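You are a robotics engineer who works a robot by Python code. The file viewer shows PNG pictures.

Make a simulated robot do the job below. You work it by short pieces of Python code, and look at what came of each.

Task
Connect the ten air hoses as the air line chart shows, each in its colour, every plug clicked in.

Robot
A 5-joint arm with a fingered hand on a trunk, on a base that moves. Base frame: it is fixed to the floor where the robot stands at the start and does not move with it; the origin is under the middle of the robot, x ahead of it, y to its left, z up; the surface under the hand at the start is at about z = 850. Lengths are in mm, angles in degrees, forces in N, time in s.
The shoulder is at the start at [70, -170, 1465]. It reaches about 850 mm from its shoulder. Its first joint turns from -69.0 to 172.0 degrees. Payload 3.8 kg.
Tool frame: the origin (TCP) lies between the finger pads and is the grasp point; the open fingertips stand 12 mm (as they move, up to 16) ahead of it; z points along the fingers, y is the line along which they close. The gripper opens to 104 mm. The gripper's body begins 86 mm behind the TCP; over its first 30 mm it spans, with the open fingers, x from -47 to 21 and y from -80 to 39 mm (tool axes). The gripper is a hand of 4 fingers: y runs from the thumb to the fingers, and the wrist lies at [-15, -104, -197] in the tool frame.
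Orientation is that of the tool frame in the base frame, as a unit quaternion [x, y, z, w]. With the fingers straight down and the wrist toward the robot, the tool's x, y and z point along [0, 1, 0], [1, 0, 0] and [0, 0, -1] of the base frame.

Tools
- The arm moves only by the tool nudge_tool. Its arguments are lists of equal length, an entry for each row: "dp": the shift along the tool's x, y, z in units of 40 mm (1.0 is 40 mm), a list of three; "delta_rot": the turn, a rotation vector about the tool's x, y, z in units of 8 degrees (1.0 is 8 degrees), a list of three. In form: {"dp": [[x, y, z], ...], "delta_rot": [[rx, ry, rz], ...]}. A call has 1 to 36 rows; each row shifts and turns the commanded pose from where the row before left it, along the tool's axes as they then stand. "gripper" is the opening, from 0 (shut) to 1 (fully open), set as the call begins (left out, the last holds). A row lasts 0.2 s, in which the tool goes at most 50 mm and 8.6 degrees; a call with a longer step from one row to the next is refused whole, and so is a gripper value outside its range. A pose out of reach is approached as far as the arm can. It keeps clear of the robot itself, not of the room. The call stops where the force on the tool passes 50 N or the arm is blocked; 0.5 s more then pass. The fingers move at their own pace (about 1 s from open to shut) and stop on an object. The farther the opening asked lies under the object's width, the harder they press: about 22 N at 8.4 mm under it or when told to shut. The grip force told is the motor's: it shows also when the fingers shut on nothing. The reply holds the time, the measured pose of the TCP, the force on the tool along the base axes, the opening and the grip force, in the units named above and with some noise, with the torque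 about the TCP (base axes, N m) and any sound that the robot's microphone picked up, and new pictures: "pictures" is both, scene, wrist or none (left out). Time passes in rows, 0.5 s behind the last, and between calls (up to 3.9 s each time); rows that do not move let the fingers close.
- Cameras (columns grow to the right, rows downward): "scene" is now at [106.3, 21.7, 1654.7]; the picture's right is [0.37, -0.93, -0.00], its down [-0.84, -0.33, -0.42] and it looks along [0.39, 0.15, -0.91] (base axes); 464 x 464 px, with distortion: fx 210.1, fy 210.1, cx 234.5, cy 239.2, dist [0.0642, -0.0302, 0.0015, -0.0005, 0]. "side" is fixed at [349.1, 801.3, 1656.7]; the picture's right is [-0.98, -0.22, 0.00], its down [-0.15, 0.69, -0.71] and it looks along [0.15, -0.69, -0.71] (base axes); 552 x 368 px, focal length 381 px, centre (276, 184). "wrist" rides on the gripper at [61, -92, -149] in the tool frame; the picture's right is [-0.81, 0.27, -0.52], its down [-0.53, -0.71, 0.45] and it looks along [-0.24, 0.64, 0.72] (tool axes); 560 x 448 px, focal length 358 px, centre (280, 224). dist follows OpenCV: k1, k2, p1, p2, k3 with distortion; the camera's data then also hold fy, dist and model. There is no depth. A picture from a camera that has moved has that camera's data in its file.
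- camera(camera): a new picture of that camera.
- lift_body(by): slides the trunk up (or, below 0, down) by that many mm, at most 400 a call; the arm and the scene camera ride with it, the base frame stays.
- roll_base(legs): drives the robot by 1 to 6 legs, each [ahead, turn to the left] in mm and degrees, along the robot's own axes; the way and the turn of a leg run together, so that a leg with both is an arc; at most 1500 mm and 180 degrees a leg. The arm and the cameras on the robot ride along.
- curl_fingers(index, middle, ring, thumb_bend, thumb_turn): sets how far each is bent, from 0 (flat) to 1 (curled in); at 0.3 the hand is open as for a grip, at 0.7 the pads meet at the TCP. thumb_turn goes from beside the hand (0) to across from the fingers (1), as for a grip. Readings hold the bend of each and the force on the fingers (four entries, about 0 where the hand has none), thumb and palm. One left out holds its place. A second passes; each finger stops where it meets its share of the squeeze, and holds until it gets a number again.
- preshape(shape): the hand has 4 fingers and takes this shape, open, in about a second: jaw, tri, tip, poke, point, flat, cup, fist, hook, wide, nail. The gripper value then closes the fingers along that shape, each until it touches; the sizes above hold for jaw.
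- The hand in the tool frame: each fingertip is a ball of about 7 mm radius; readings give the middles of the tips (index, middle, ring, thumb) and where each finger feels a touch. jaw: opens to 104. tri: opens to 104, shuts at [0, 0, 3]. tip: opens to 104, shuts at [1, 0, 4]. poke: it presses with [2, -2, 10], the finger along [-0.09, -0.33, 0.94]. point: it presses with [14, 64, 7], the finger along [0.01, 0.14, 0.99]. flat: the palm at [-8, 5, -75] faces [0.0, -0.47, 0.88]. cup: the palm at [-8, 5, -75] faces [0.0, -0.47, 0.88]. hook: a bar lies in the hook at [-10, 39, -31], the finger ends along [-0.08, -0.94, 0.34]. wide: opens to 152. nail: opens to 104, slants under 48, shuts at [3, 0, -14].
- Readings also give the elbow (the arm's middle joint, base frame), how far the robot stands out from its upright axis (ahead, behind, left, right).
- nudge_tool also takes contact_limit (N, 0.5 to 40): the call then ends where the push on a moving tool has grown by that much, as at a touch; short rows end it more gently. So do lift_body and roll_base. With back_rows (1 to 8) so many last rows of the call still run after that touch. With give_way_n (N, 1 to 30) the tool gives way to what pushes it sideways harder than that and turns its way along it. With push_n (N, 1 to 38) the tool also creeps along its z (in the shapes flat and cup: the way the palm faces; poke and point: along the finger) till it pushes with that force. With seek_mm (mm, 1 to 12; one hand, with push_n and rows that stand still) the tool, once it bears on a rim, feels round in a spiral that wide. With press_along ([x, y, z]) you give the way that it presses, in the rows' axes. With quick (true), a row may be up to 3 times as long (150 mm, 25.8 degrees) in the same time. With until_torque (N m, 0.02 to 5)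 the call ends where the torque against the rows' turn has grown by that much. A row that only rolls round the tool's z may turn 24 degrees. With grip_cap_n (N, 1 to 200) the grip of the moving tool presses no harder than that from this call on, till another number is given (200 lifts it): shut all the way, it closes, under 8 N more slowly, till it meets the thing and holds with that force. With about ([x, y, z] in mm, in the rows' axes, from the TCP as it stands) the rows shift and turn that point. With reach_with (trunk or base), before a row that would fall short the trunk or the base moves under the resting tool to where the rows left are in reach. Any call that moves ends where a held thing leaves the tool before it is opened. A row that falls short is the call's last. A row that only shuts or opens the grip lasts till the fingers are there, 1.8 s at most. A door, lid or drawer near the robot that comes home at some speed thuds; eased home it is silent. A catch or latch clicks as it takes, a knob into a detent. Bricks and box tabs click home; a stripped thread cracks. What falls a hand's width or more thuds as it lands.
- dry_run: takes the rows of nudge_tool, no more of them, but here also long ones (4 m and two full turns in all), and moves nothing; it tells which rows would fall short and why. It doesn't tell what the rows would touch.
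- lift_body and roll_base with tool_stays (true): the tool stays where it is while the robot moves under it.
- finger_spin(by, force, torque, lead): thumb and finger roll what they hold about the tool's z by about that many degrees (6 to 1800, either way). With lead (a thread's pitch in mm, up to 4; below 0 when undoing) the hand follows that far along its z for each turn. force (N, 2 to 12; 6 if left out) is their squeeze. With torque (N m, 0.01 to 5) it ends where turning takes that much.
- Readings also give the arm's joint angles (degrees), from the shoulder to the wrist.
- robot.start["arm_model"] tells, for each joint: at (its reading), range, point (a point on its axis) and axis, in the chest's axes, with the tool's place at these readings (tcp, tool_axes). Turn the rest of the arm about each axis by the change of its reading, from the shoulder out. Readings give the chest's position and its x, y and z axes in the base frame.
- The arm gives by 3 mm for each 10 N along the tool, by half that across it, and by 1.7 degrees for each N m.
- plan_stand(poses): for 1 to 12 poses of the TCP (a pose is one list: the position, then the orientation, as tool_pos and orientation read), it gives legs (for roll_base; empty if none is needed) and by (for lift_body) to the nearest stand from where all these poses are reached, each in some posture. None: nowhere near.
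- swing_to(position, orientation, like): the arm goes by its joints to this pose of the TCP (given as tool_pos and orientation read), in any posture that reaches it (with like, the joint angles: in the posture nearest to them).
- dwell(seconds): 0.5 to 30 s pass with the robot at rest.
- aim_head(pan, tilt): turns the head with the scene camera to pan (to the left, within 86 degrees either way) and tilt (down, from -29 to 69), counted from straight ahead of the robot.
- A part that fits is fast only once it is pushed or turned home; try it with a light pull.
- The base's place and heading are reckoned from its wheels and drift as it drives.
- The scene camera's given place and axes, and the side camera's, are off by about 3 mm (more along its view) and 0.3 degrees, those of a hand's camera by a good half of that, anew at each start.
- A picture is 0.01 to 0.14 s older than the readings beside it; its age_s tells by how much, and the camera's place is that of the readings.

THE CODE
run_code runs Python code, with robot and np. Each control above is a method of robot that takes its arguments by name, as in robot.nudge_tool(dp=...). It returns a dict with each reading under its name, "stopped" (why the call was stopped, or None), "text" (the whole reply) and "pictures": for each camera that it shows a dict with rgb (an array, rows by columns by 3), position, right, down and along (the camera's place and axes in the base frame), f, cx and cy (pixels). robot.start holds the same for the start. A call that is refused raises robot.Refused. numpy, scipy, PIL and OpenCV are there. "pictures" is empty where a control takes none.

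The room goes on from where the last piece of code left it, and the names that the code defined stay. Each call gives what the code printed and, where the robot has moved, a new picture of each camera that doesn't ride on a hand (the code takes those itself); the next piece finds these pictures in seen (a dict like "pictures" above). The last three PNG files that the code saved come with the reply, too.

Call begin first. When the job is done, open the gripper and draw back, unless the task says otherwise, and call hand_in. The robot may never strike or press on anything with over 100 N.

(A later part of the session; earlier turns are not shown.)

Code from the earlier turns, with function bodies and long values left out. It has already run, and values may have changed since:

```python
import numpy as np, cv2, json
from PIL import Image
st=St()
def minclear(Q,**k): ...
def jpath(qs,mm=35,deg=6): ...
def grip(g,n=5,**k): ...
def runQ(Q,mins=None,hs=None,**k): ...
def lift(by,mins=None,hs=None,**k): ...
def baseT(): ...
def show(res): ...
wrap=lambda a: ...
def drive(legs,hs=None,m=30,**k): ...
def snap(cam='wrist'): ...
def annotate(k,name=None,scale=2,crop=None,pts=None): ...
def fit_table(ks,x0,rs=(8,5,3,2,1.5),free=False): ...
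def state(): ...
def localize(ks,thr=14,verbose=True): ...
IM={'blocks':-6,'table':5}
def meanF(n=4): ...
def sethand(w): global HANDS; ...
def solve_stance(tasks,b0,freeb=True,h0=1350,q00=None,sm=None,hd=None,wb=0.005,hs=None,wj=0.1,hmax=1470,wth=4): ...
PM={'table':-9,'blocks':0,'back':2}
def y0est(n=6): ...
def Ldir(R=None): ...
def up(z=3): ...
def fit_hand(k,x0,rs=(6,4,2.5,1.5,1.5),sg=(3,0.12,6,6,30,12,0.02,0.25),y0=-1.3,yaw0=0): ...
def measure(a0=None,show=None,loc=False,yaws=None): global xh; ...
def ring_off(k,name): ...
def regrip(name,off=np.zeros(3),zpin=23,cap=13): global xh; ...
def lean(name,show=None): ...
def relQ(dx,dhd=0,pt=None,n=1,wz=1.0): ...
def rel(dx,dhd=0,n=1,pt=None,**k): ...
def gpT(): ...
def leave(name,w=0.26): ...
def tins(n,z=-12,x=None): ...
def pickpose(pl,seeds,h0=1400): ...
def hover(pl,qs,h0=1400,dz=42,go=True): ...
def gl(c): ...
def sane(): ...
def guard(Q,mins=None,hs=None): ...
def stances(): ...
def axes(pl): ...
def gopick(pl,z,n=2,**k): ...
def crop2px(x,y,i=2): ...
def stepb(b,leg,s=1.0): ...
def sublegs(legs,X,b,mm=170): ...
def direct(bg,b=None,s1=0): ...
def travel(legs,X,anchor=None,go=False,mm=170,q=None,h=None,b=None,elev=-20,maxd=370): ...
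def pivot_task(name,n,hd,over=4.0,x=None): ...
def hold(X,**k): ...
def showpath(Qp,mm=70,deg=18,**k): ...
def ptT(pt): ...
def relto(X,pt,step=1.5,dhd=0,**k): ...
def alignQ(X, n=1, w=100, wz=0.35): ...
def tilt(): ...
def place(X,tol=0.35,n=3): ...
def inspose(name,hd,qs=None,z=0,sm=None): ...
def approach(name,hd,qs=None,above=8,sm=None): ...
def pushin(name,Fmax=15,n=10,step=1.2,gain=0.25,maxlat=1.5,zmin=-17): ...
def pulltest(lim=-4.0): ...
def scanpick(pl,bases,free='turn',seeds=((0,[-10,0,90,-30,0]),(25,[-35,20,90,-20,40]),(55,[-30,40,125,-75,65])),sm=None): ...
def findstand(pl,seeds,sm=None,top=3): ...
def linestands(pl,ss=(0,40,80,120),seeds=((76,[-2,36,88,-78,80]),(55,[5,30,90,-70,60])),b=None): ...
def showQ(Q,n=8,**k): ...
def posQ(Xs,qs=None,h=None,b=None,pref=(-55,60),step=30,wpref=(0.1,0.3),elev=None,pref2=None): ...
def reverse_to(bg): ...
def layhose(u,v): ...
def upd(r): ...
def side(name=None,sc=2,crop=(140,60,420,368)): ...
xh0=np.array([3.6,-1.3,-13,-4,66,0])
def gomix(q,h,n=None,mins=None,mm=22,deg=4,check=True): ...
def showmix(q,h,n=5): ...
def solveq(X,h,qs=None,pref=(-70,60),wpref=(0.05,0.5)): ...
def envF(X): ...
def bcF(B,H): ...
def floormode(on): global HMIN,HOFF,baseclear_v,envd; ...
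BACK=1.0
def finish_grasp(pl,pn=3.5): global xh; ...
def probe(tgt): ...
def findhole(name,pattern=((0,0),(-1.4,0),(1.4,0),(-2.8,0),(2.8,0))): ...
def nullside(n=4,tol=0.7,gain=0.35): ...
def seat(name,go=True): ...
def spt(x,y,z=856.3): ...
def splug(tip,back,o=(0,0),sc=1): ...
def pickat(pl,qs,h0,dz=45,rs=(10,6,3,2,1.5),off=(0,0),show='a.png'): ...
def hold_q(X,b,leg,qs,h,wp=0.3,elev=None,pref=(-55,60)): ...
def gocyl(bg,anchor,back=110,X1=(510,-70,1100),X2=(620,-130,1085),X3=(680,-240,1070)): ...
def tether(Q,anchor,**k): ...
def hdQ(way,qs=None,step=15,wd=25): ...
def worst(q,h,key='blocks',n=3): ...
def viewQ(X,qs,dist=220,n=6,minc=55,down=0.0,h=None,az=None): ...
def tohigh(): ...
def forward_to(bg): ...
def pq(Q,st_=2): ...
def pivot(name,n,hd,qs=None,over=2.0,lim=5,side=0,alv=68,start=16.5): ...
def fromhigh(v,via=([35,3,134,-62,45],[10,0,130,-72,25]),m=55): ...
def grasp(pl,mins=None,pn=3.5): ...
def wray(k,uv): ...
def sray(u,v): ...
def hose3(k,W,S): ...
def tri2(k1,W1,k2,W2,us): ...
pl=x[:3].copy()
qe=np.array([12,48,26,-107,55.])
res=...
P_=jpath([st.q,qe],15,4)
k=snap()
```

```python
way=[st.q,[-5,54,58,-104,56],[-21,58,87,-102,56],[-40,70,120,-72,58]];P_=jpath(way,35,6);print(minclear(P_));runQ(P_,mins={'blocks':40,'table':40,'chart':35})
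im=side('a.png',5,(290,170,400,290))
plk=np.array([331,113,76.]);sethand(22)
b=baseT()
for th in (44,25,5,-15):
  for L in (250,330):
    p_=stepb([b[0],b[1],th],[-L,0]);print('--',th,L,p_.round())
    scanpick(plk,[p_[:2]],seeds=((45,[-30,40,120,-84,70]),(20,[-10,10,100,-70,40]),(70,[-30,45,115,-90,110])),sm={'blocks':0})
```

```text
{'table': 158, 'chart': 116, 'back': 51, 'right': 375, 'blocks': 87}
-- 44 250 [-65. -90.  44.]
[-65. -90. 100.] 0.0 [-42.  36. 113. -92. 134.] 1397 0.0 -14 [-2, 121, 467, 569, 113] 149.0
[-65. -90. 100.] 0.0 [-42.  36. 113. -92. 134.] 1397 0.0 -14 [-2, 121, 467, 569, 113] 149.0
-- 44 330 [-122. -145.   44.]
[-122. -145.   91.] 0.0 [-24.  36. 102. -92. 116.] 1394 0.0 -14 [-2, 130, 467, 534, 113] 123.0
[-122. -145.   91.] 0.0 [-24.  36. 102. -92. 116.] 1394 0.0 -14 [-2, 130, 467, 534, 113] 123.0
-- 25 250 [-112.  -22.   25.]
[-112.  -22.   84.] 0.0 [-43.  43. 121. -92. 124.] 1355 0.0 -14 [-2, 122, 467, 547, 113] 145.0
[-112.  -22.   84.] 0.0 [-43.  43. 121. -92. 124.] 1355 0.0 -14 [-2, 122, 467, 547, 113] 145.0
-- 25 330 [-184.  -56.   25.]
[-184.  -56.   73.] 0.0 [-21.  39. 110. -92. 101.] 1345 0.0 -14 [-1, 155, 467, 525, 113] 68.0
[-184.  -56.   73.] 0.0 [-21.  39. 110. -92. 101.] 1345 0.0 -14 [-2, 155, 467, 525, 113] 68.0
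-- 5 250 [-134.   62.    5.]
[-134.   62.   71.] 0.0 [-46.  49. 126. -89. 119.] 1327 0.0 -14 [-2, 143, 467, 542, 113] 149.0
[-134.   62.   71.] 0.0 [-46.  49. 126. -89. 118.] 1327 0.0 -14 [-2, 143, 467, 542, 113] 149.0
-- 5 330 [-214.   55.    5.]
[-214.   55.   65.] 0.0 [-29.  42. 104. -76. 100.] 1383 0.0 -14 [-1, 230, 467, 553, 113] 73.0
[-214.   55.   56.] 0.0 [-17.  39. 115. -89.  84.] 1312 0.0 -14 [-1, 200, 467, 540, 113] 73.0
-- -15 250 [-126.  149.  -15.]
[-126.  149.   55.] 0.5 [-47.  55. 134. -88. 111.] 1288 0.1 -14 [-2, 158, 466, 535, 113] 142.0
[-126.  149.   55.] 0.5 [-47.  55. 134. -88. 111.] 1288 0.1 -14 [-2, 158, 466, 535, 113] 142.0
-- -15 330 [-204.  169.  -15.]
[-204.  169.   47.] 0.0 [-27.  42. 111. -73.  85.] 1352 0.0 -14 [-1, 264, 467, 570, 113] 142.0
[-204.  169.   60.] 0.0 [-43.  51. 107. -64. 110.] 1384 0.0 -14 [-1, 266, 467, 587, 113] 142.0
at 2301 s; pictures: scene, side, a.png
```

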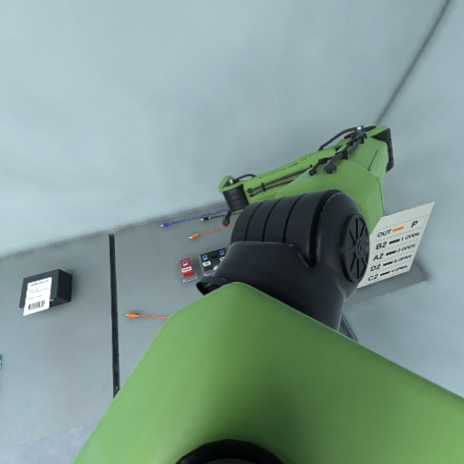

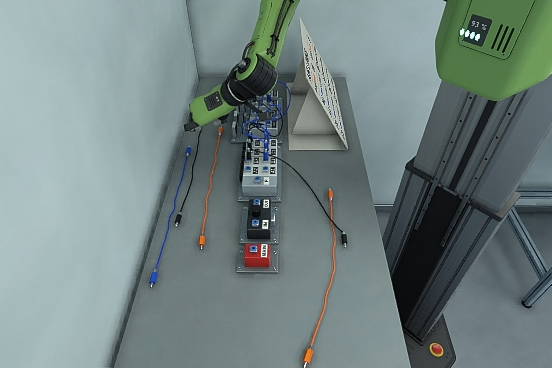

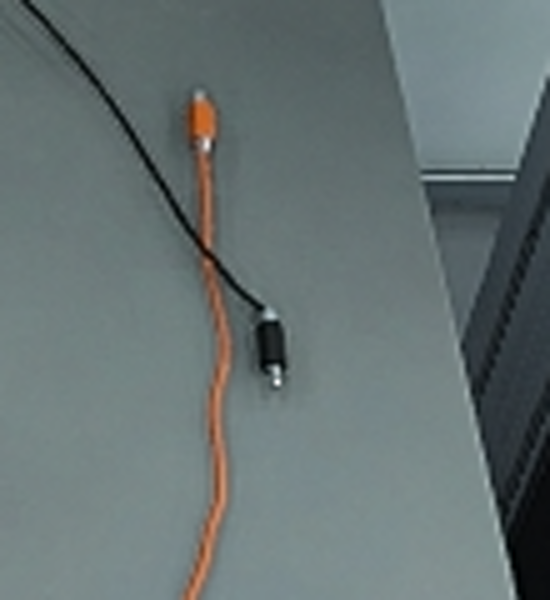

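```python
plk=splug((278,388),(269,310),(290,170),5);print(plk)
scanpick(plk,[(-170,110),(-140,60),(-183,193)],seeds=((45,[-30,40,120,-84,70]),(20,[-10,10,100,-70,40])),sm={'blocks':0})
sethand(27);travel([[-130.,0]],[590,-50,1120],go=True);tohigh()
```

```text
[335.24 118.72  88.91]
[-170.  110.   51.] 0.0 [-29.  43. 122. -77.  79.] 1318 0.0 -1 [-1, 202, 461, 523, 108] 137.0
[-170.  110.   45.] 0.0 [-20.  35. 125. -83.  65.] 1290 0.0 -1 [-2, 202, 461, 536, 108] 137.0
[-140.   60.   67.] 0.1 [-46.  54. 128. -81. 109.] 1310 0.0 -1 [-2, 131, 461, 523, 108] 143.0
[-140.   60.   67.] 0.1 [-46.  54. 128. -81. 109.] 1310 0.0 -1 [-2, 131, 461, 523, 108] 143.0
[-183.  193.   45.] 0.0 [-32.  44. 110. -59.  76.] 1367 0.0 -1 [-1, 267, 461, 566, 108] 160.0
[-183.  193.   27.] 0.0 [-11.  23. 113. -71.  39.] 1330 0.0 -1 [-1, 295, 461, 628, 108] 160.0
  base [ 15.36 -11.32  44.62] {'pin': [546.6, -97.8, 1113.2], 'elev': -63, 'azim': 136, 'hd': 1} [0.0, 0.0] 27.4
at 2309 s; pictures: scene, side
```

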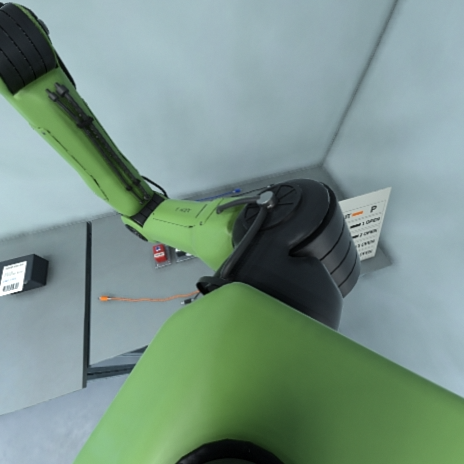

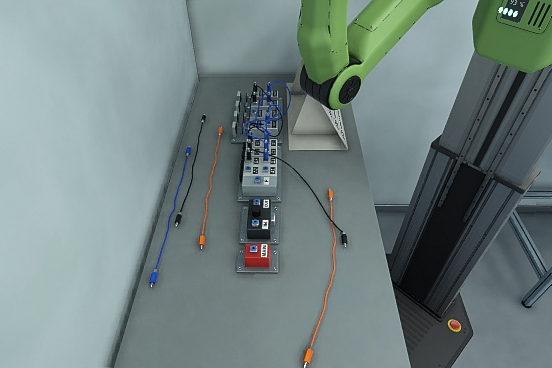

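```python
bg=[-175,115,47];lg=reverse_to(bg);drive(lg[:2]);drive([[0.,float(wrap(bg[2]-baseT()[2]))]])
grip(0.215);sethand(22)
q,h=hover(plk,[-23,38,120,-78,70],1310,go=False);showmix(q,h+70,6)
```

```text
t 2315.0 stop None | T [ 238.88 -359.57 1678.89] q [ 52.    4.9 122.3 -55.4  60.1] h 1487.5 F [1.0, -0.1, -0.1] w 27.4 ff 0.1 
   base [-169.45  122.57  -35.28]
t 2319.1 stop None | T [ 366.92  456.31 1678.29] q [ 51.9   5.  122.3 -55.4  60.1] h 1487.5 F [-0.1, 0.4, -0.6] w 27.4 ff 0.1 
   base [-166.78  124.55   46.62]
final [-26.01  39.47 123.2  -77.63  71.75] 1309 {'al': 90.0, 'tilt': 0.0, 'yaw': -0.1} {'table': -1, 'chart': 212, 'back': 461, 'right': 531, 'blocks': 108} err 0.0
[ 52.   5. 122. -55.  60.] 1486 [ 361.  444. 1681.] 44 [396, 499, 445, 730, 448]
[ 39.  11. 122. -59.  62.] 1469 [ 405.  446. 1529.] 42 [324, 431, 403, 730, 398]
[ 26.  16. 123. -63.  64.] 1451 [ 427.  420. 1377.] 38 [269, 367, 383, 730, 365]
[ 13.  22. 123. -67.  66.] 1433 [ 427.  370. 1233.] 34 [237, 310, 379, 724, 340]
[ -0.  28. 123. -70.  68.] 1415 [ 408.  298. 1106.] 27 [228, 269, 395, 652, 230]
[-13.  34. 123. -74.  70.] 1397 [ 374.  211. 1003.] 16 [143, 249, 426, 585, 155]
[-26.  39. 123. -78.  72.] 1379 [330. 114. 927.] -1 [68, 247, 466, 528, 132]
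at 2321 s; pictures: scene, side
```

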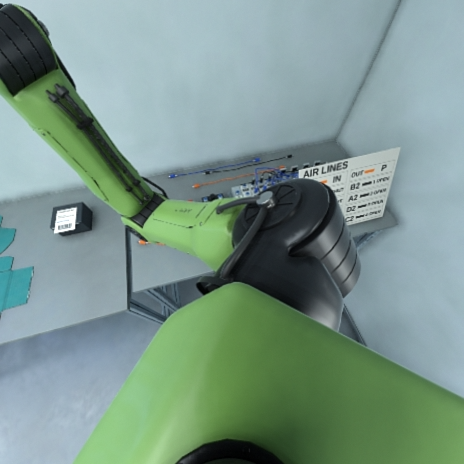

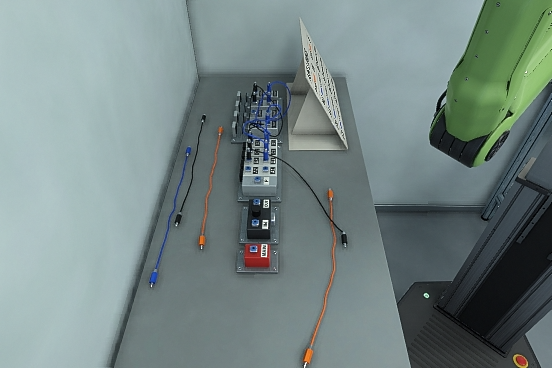

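```python
gomix(q,h+52,mins={'table':15,'blocks':20,'chart':30},mm=35,deg=6)
meanF(3);k=snap();localize([k]);x,info,im=fit_table([k],plk,rs=(12,8,5,3,2,1.5));print('plug',x,info['inl'])
Image.fromarray(im).save('a.png');annotate(k,'b.png',1.6)
```

```text
localize: too few 0
plug [336.54 119.99  87.45 856.23   0.03  -0.2 ] 0.79
at 2331 s; pictures: scene, side, a.png, b.png
```

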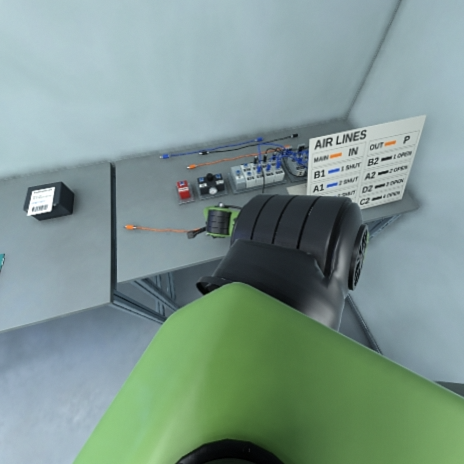

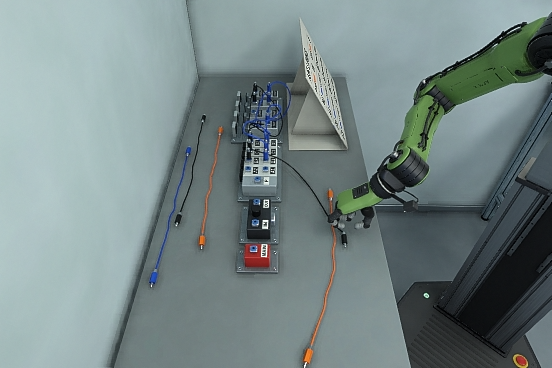

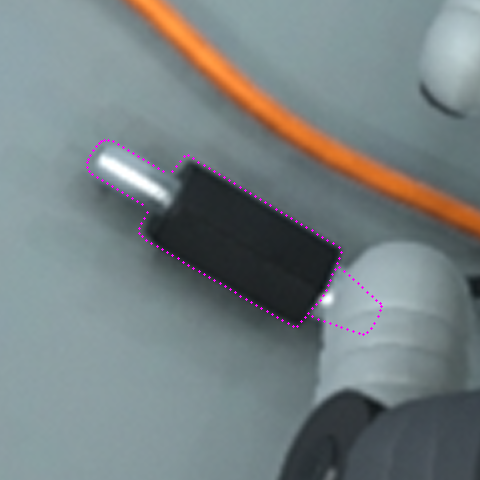

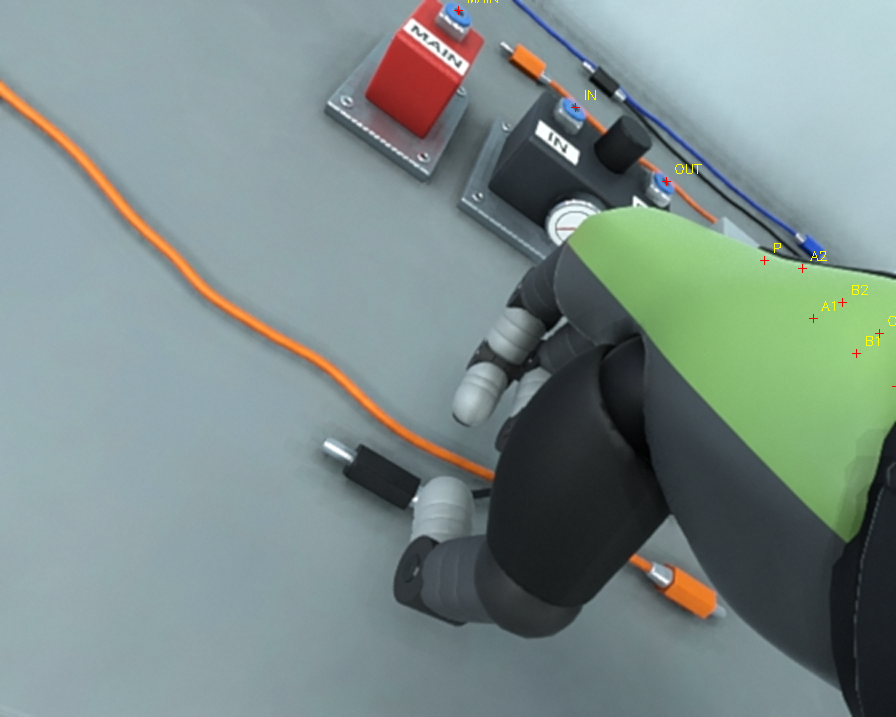

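```python
localize([k],thr=25);x,info,im=fit_table([k],x[:3],rs=(8,5,3,2,1.5));print('plug',x,info['inl'])
grip(0.205);sethand(21);pl=x[:3].copy();im=grasp(pl);Image.fromarray(im).save('a.png')
lift(80,mins=PM);sethand(10)
res=solve_stance([tins('1O'),pivot_task('1O',(1,0),-135,x=xh0)],(120,80,42),True,1400,[[10,42,20,-103,66]]*2,hd=[-133,-135],hmax=1450,sm={'blocks':6,'chart':45});show(res);bg=res[0]
showmix([-35,72,110,-80,60],1485,5)
```

```text
localize: too few 0
plug [336.51 120.01  87.4  856.24   0.02   1.25] 0.81
err [0.72 0.22 0.04] {'al': 89.4, 'tilt': 0.2, 'yaw': 0.4}
  pin [336.6  118.55 857.46] F [0.4, 0.5, 0.8] None w 21.7 ff 0.0 [0.0, 0.0, 0.1, 0.0, 0.0, 0.0] tips [[2.0, 17.6, -13.8], [1.4, -18.7, -15.1]] touch None h 1326.2
  pin [336.   119.84 858.08] F [0.7, -1.1, 3.4] [0.63, -0.46, 3.51] w 9.3 ff 5.6 [4.9, 0.0, 0.1, 0.1, 5.1, 0.0] tips [[3.6, 10.2, -13.7], [2.8, -14.7, -15.2]] touch [[4.1, 5.9, -11.4], None, None, [1.8, -8.8, -12.2]] h 1326.3
  pin [335.5  120.12 871.78] F [-0.1, 0.2, 0.6] [0.07, -0.03, 0.12] w 8.4 ff 5.2 [3.8, 0.0, 0.0, 0.0, 3.8, 0.0] tips [[4.4, 11.2, -13.3], [2.1, -14.9, -15.6]] touch [[4.3, 6.4, -11.0], None, None, [2.6, -7.9, -11.5]] h 1339.5
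Traceback (most recent call last):
  File "code336", line 2, in <module>
    grip(0.205);sethand(21);pl=x[:3].copy();im=grasp(pl);Image.fromarray(im).save('a.png')
                                               ~~~~~^^^^
  File "code287", line 9, in grasp
    return finish_grasp(pl,pn)
  File "code191", line 5, in finish_grasp
    if st.r['finger forces'][0]<5 or st.r['width']<4: raise Exception('bad grip')
                                                      ^^^^^^^^^^^^^^^^^^^^^^^^^^^
Exception: bad grip
at 2342 s; pictures: scene, side
```

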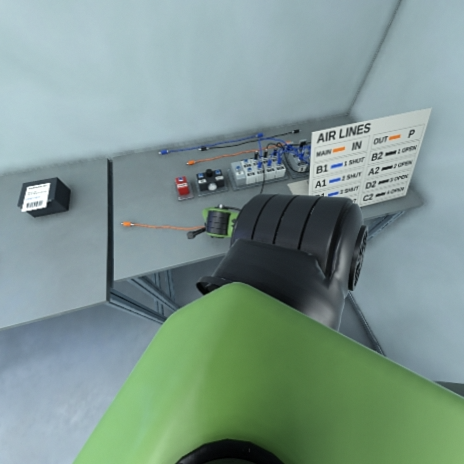

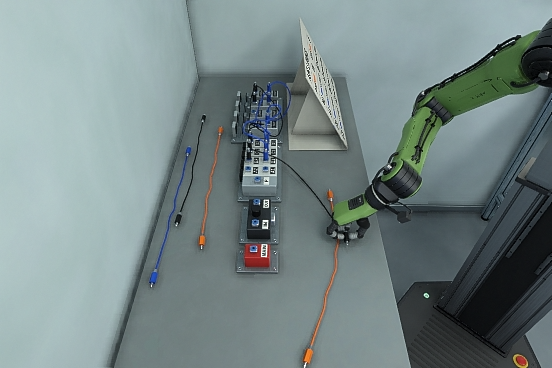

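```python
k=snap();xh,info,im=fit_hand(k,[2.6+BACK,-1.3,-12,-2,90,0],y0=y0est(4));print(xh,info['inl']);Image.fromarray(im).save('a.png');print(st.r['text'][-900:])
```

```text
[ 4.15 -0.71 -9.34 12.57 67.18 53.96] 0.77
time_s: 2342.0
tool_pos: [310.5, 164.1, 859.2]
orientation: [0.651, 0.759, 0.004, -0.01]
force: [-0.4, 0.2, -0.6]
mean force: [0.09, -0.07, -0.49]
ft_torque: [0.02, 0.01, 0.01]
width: 8.4
finger_force: 4.8
shape: nail
bend: [0.74, 0.97, 0.99, 0.5, 1.0]
finger forces: [3.7, 0.1, 0.0, 0.1, 3.8, 0.1]
fingertips: [[4.4, 11.2, -13.3], [-8.9, -3.6, -54.6], [-24.7, -5.8, -63.0], [2.1, -14.9, -15.6]]
touch: [[3.6, 6.9, -10.3], -, -, [2.5, -8.9, -11.8]]
joint angles: [-24.9, 37.7, 0.0, 119.8, 0.0, -74.1, 70.6]
elbow: [118.7, -139.3, 1083.5]
joints allow a turn about the tool's z of: [0.0, 0.0]
trunk travel left (down, up): [-793.0, 147.0]
robot x, y, heading: [-186.0, 86.6, 56.3]
stands out: [388.0, 272.0, 309.0, 452.0]
chest position: [-187.5, 85.2, 1339.5]
chest axes: [[0.5565, 0.8309, 0.0], [-0.8309, 0.5565, 0.0002], [0.0002, -0.0001, 1.0]]
head pan, tilt: [-62.3, 61.5]
at 2342 s; pictures: scene, side, a.png
```

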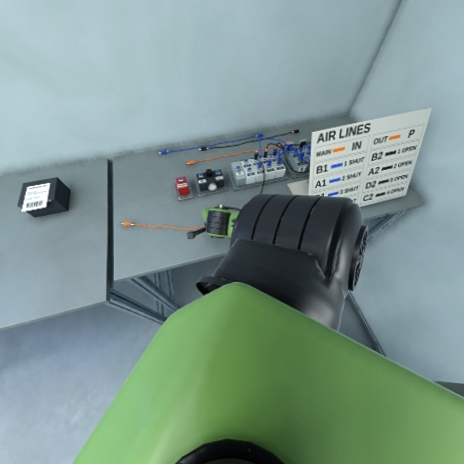

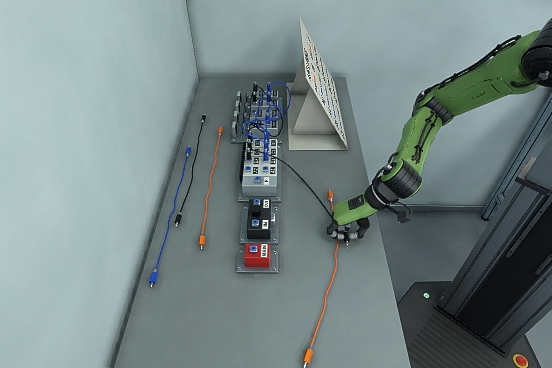

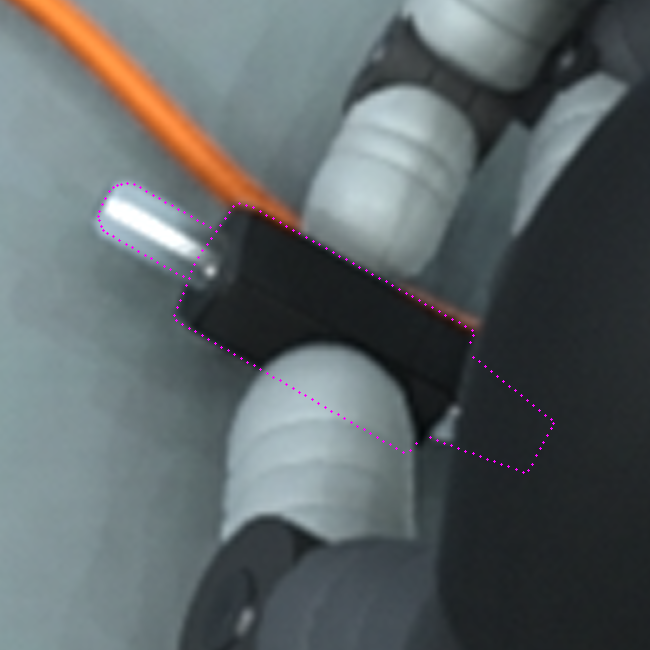

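```python
pl2=pl+[-18,-10,0];gopick(pl2,871,3);r=gopick(pl2,856,14,contact_limit=2.5);state()
grip(0.215,5);sethand(22);lift(40,mins=PM);meanF(3)
pl=pickat(pl2,st.q,1320,dz=42,rs=(8,5,3,2,1.5))
```

```text
pin [318.63 109.01 858.41] F [0.2, -0.5, 1.5] None w 8.9 ff 5.2 [5.0, 0.0, 0.1, 0.0, 4.4, 0.0] tips [[4.4, 11.2, -13.3], [2.1, -14.9, -15.6]] touch [[4.0, 5.1, -12.3], None, None, [2.0, -7.8, -11.7]] h 1339.5
final [-29.38  42.12 128.58 -81.3   76.38] 1293 {'al': 90.0, 'tilt': 0.0, 'yaw': -0.1} {'table': -2, 'chart': 205, 'back': 478, 'right': 516, 'blocks': 124} err 0.0
localize: too few 0
plug [317.15 111.03  92.83 856.25  -0.02  -0.3 ] 0.85
err [-0.32 -0.21 -0.1 ] {'al': 91.1, 'tilt': -0.3, 'yaw': -1.2}
  pin [318.15 109.25 856.65] F [0.0, 0.1, 1.2] None w 23.4 ff 0.0 [0.4, 0.0, 0.0, 0.0, 0.0, 0.0] tips [[2.3, 19.3, -14.2], [2.1, -20.0, -15.8]] touch [[6.2, 14.0, -7.1], None, None, None] h 1307.9
  pin [317.33 109.69 856.52] F [-0.4, -0.2, 3.6] [0.35, -0.27, 3.25] w 9.3 ff 5.0 [5.4, 0.0, 0.1, 0.0, 5.6, 0.1] tips [[2.9, 10.9, -14.1], [3.3, -14.2, -15.5]] touch [[3.2, 6.1, -14.5], None, None, [2.9, -9.3, -13.2]] h 1308.0
  pin [318.08 108.85 868.95] F [0.6, -0.4, 0.5] [-0.07, 0.16, -0.15] w 8.1 ff 9.8 [9.3, 0.0, 0.0, 0.0, 8.6, 0.0] tips [[3.8, 9.7, -13.6], [3.3, -14.2, -15.5]] touch [[3.4, 5.3, -14.9], None, None, [2.7, -9.0, -12.5]] h 1321.3
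[  4.48  -1.64 -11.63  -4.44  91.77  53.07] 0.95
at 2362 s; pictures: scene, side, a.png
```

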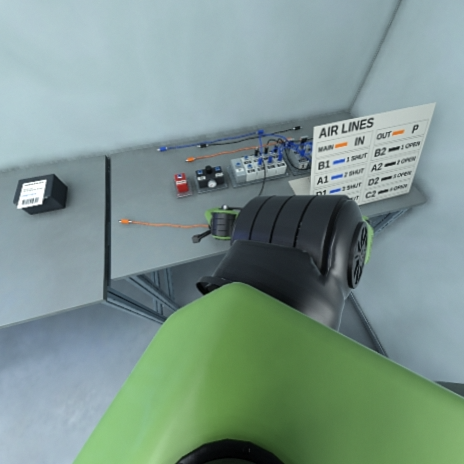

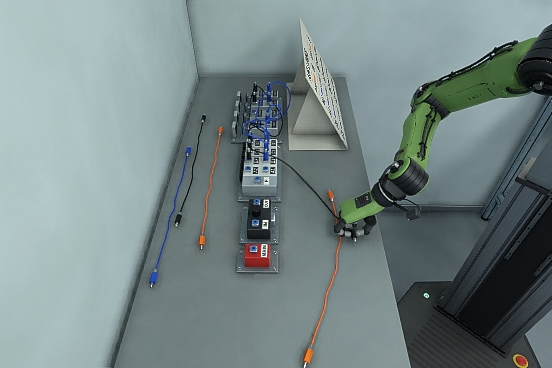

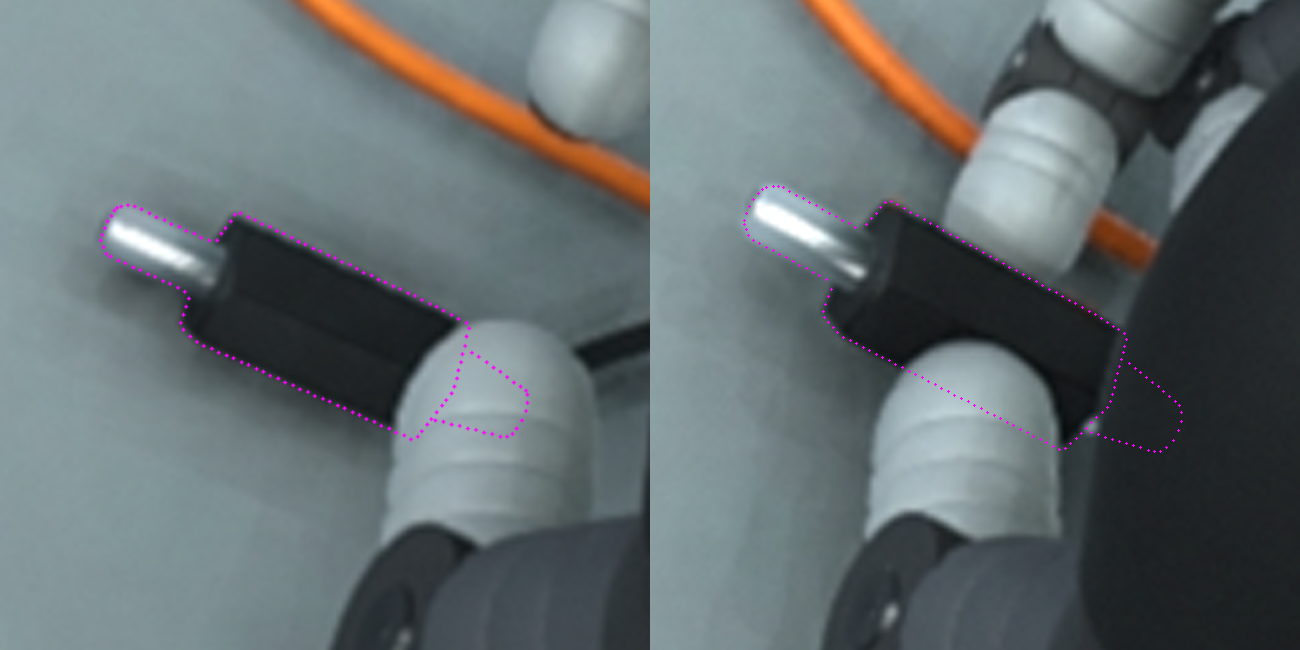

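```python
lift(45,mins=PM);sethand(10)
res=solve_stance([tins('1O'),pivot_task('1O',(1,0),-135,x=xh0)],(120,80,42),True,1400,[[10,42,20,-103,66]]*2,hd=[-133,-135],hmax=1450,sm={'blocks':6,'chart':45});show(res);bg=res[0]
q_,P_,c=hold_q(np.array([480,-50,1150.]),baseT(),[0,0],np.array([-35,72,110,-80,60.]),1485);showmix(q_,1485,5)
```

```text
base [141.27  66.68  42.41] cost 2.7 [ 34.99 466.68  55.08 350.67 385.  ]
    q [  11.   43.   24. -107.   64.] h 1420 err 0.3 hd -132 [50, 90, 62, 374, 6]
    q [  12.   43.   19. -104.   59.] h 1434 err 0.0 hd -134 [54, 102, 71, 374, 12]
[-29.  41. 126. -76.  71.] 1363 [319. 109. 914.] 2 [55, 240, 480, 514, 141]
[-33.  50. 123. -77.  69.] 1388 [346.  58. 944.] -8 [86, 233, 455, 493, 127]
[-36.  59. 121. -78.  66.] 1412 [377.  14. 984.] -16 [126, 229, 427, 483, 132]
[-39.  68. 119. -80.  64.] 1436 [ 409.  -20. 1033.] -20 [175, 200, 397, 482, 154]
[-42.  77. 117. -81.  61.] 1461 [ 443.  -43. 1088.] -22 [230, 176, 366, 491, 181]
[-46.  86. 115. -82.  59.] 1485 [ 478.  -53. 1148.] -22 [290, 166, 335, 510, 215]
at 2364 s; pictures: scene, side
```

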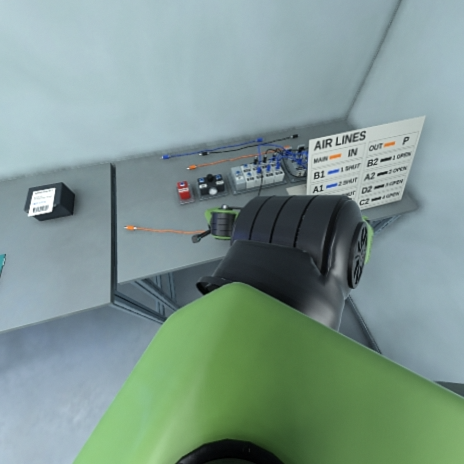

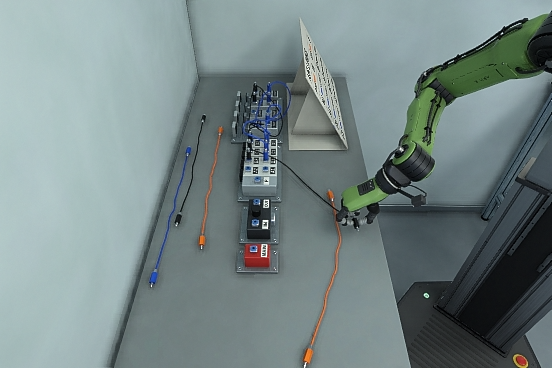

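```python
gomix(q_,1485,n=4,mins={'table':30,'blocks':40,'chart':40});meanF(3);k,im=measure();localize([k]);annotate(k,'b.png',2);side('a.png',4,(225,60,385,260));state()
for b0 in [(125,72,44),(135,60,44),(115,80,44)]:
  for yw in (0,-8):
    x_=xh0.copy();x_[3]=yw;show(solve_stance([tins('1O',x=x_)],b0,False,1400,[[10,42,20,-103,66]],hd=[-130],hmax=1455,sm={'blocks':6,'chart':45}))
```

```text
xh [  5.22  -1.22 -10.09   2.73  86.32  50.17] inl 0.93 139 [-0.01 -0.29] tip [30.14 -0.03 -8.49]
localize n 4 shift [0.21 2.97 0.18 1.49] rms 0.08 dz 0.38
  pin [ 477.73  -50.93 1150.27] F [-0.3, 0.2, -0.6] [0.0, 0.35, -0.18] w 8.0 ff 10.0 [9.1, 0.0, 0.0, 0.0, 8.6, 0.1] tips [[3.8, 9.7, -13.6], [3.8, -13.1, -14.9]] touch [[3.5, 5.5, -14.4], None, None, [3.5, -8.2, -12.3]] h 1485.9
base [125.  72.  44.] cost 0.9 [ 36.32 472.    68.08 363.99 385.  ]
    q [  12.   44.   21. -100.   59.] h 1423 err 0.0 hd -129 [57, 101, 72, 376, 6]
base [125.  72.  44.] cost 11.8 [ 36.32 472.    68.08 363.99 385.  ]
    q [  11.   46.   22. -108.   65.] h 1397 err 4.4 hd -133 [46, 90, 63, 373, 5]
base [135.  60.  44.] cost 0.8 [ 43.5  460.    58.08 350.8  385.  ]
    q [  11.   43.   21. -101.   60.] h 1438 err 0.0 hd -129 [57, 101, 72, 376, 6]
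base [135.  60.  44.] cost 8.3 [ 43.5  460.    58.08 350.8  385.  ]
    q [  14.   45.   19. -108.   66.] h 1405 err 3.1 hd -135 [45, 99, 56, 373, 5]
base [115.  80.  44.] cost 2.5 [ 33.23 480.    78.08 374.53 385.  ]
    q [  12.   46.   21. -101.   57.] h 1408 err 0.0 hd -129 [57, 98, 72, 376, 6]
base [115.  80.  44.] cost 21.4 [ 33.23 480.    78.08 374.53 385.  ]
    q [   9.   47.   26. -108.   63.] h 1391 err 6.0 hd -130 [47, 79, 71, 374, 5]
at 2375 s; pictures: scene, side, b.png, a.png
```

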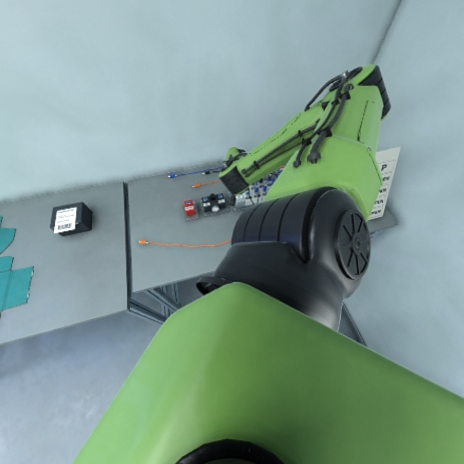

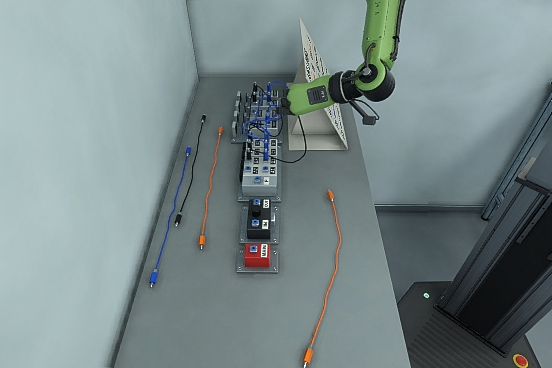

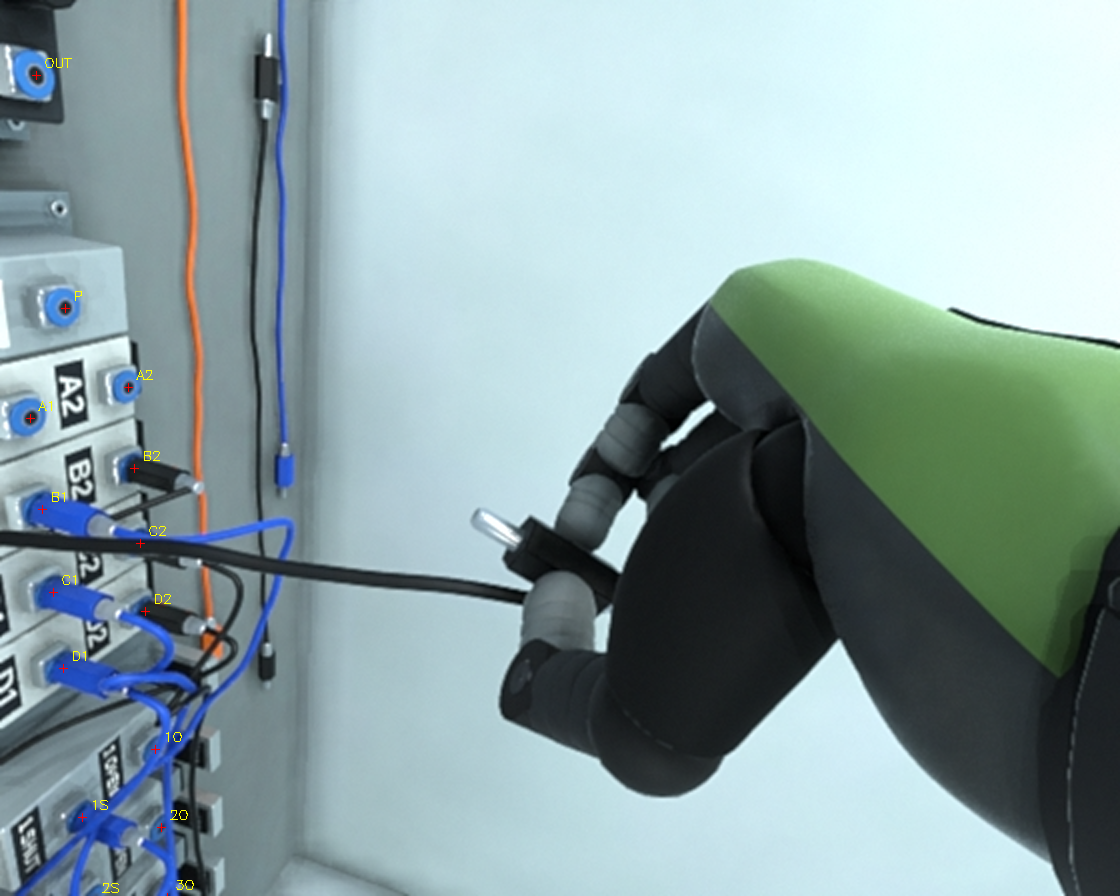

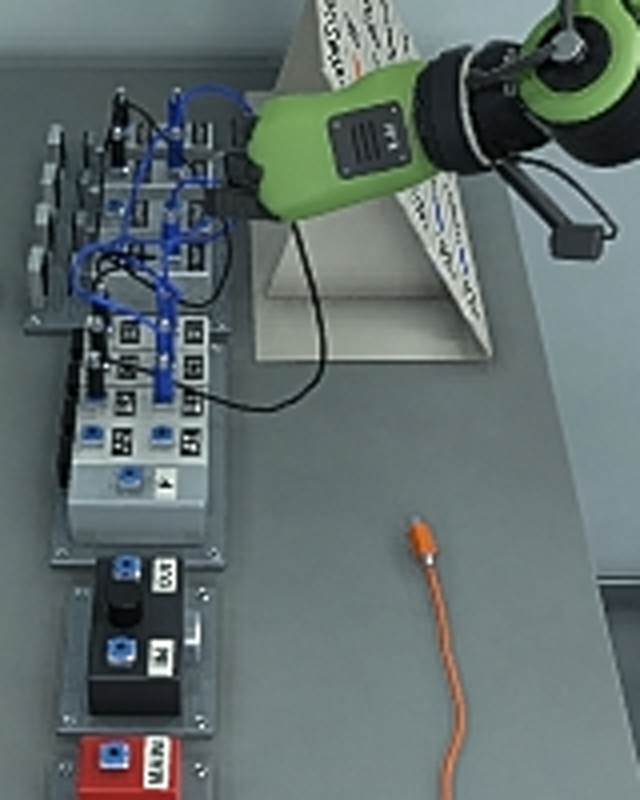

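```python
bg=[130,64,46]
lg=direct(bg);print(lg);travel(lg[:1],(515,-90,1170),'B1',go=True)
lg=direct(bg);L_=[l for l in lg if abs(l[0])>1][0];travel([L_],(610,-120,1160),'B1',go=True)
travel([[0,bg[2]-baseT()[2]]],(680,-170,1130),'B1',go=True)
k,im=measure();localize([k]);state();side('a.png',5,(185,60,325,200));print(baseT(),st.q)
Q=hdQ([(700,-200,1100,-50),(675,-290,1075,-80)]);pq(Q,3)
```

```text
[[0.0, -58.45795447439559], [303.34570647690623, 0.0], [0.0, 57.66123230645698]]
  base [-168.39  122.39  -12.2 ] {'pin': [488.6, -143.7, 1174.0], 'elev': 17, 'azim': 40, 'hd': -11} [8.9, 9.2] 6.4
  base [131.17  61.49 -12.  ] {'pin': [682.8, -141.5, 1159.6], 'elev': 24, 'azim': 34, 'hd': -6} [9.6, 9.4] 6.1
  base [126.8   60.81  45.3 ] {'pin': [707.5, -100.2, 1127.9], 'elev': -79, 'azim': 136, 'hd': -21} [9.2, 9.2] 5.9
  xh [ 4.   -1.44 -7.88  0.8  84.18 59.67] inl 0.86 135 [-0.01 -0.17] tip [28.86 -1.09 -5.35]
localize: too few 0
  pin [ 707.9   -99.38 1128.82] F [-0.4, -0.3, 0.1] [-0.38, 0.55, 0.2] w 5.9 ff 10.1 [9.3, 0.0, 0.0, 0.1, 9.3, 0.0] tips [[3.8, 9.1, -12.5], [2.8, -13.3, -14.5]] touch [[-0.1, 4.9, -8.4], None, None, [3.5, -7.1, -10.0]] h 1486.8
[126.8   60.81  45.3 ] [-45.9  80.7 124.3 -86.1  58.2]
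[-46.  81. 124. -86.  58.] [ 708.  -99. 1129.] -21 [270, 209, 104, 429, 195]
[-43.  74. 120. -91.  57.] [ 705. -137. 1118.] -32 [259, 184, 101, 419, 182]
[-40.  69. 114. -96.  57.] [ 702. -175. 1107.] -42 [249, 164, 100, 416, 170]
[ -36.   65.  108. -100.   57.] [ 697. -211. 1097.] -53 [239, 147, 101, 417, 158]
[ -33.   61.  101. -104.   56.] [ 688. -245. 1087.] -64 [230, 131, 105, 423, 146]
[ -28.   58.   91. -107.   56.] [ 678. -279. 1078.] -75 [211, 115, 106, 433, 130]
[ -27.   57.   87. -107.   56.] [ 675. -290. 1075.] -79 [205, 111, 107, 433, 125]
at 2413 s; pictures: scene, side, a.png
```

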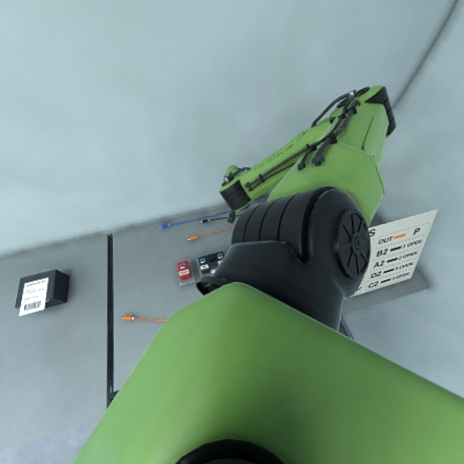

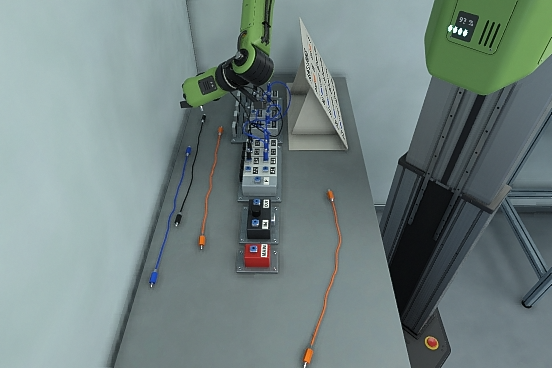

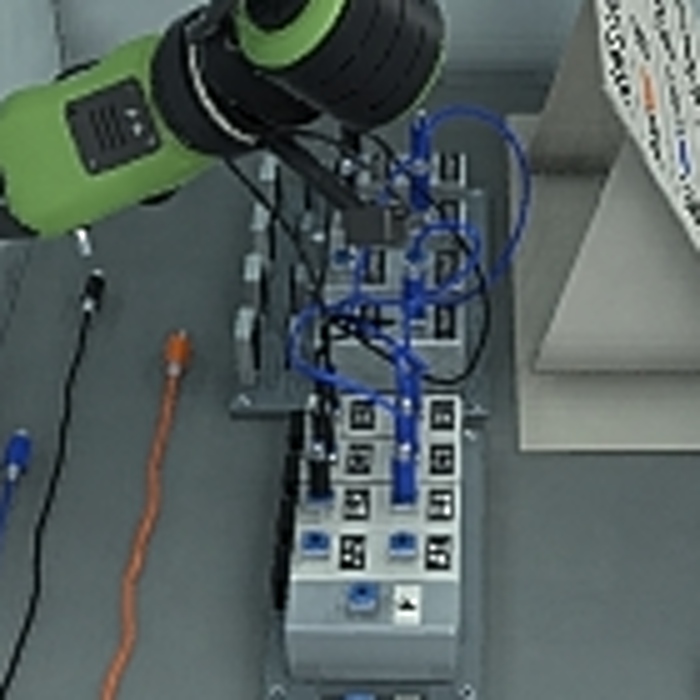

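```python
runQ(jpath(list(Q),25,5));meanF(3);kA=snap();qe2=np.array([8,46,28,-105,58.]);P_=jpath([st.q,[-10,52,58,-106,56],qe2],30,6);pq(P_,3)
if min(minclear(P_).values())>45:
    runQ(P_);meanF(3);k,im=measure();localize([kA,k]);annotate(k,'b.png',2);annotate(kA,'c.png',2);side('a.png',7,(205,70,325,180));state();print(baseT())
```

```text
[ -27.   57.   87. -107.   56.] [ 675. -291. 1075.] -79 [205, 111, 107, 432, 125]
[ -14.   53.   66. -106.   56.] [ 675. -329. 1057.] -95 [182, 107, 92, 383, 133]
[  -1.   49.   43. -106.   57.] [ 647. -337. 1028.] -113 [155, 109, 64, 363, 109]
[   8.   46.   28. -105.   58.] [ 617. -319. 1007.] -125 [134, 128, 60, 374, 78]
  xh [ 4.08 -1.41 -8.41  1.85 80.62 56.06] inl 0.93 147 [-0.  -0.2] tip [28.73 -0.61 -4.34]
localize n 2 shift [ 2.58 -0.86 -0.14 -0.67] rms 0.04 dz -0.28
  pin [ 620.05 -320.19 1006.04] F [0.1, 0.2, 0.6] [0.18, -0.15, 0.11] w 5.8 ff 10.2 [9.2, 0.1, 0.0, 0.0, 9.0, 0.0] tips [[3.8, 9.1, -12.5], [2.8, -13.3, -14.5]] touch [[0.4, 5.2, -8.6], None, None, [2.0, -8.5, -9.6]] h 1486.8
[130.39  61.11  45.15]
at 2422 s; pictures: scene, side, b.png, c.png, a.png
```

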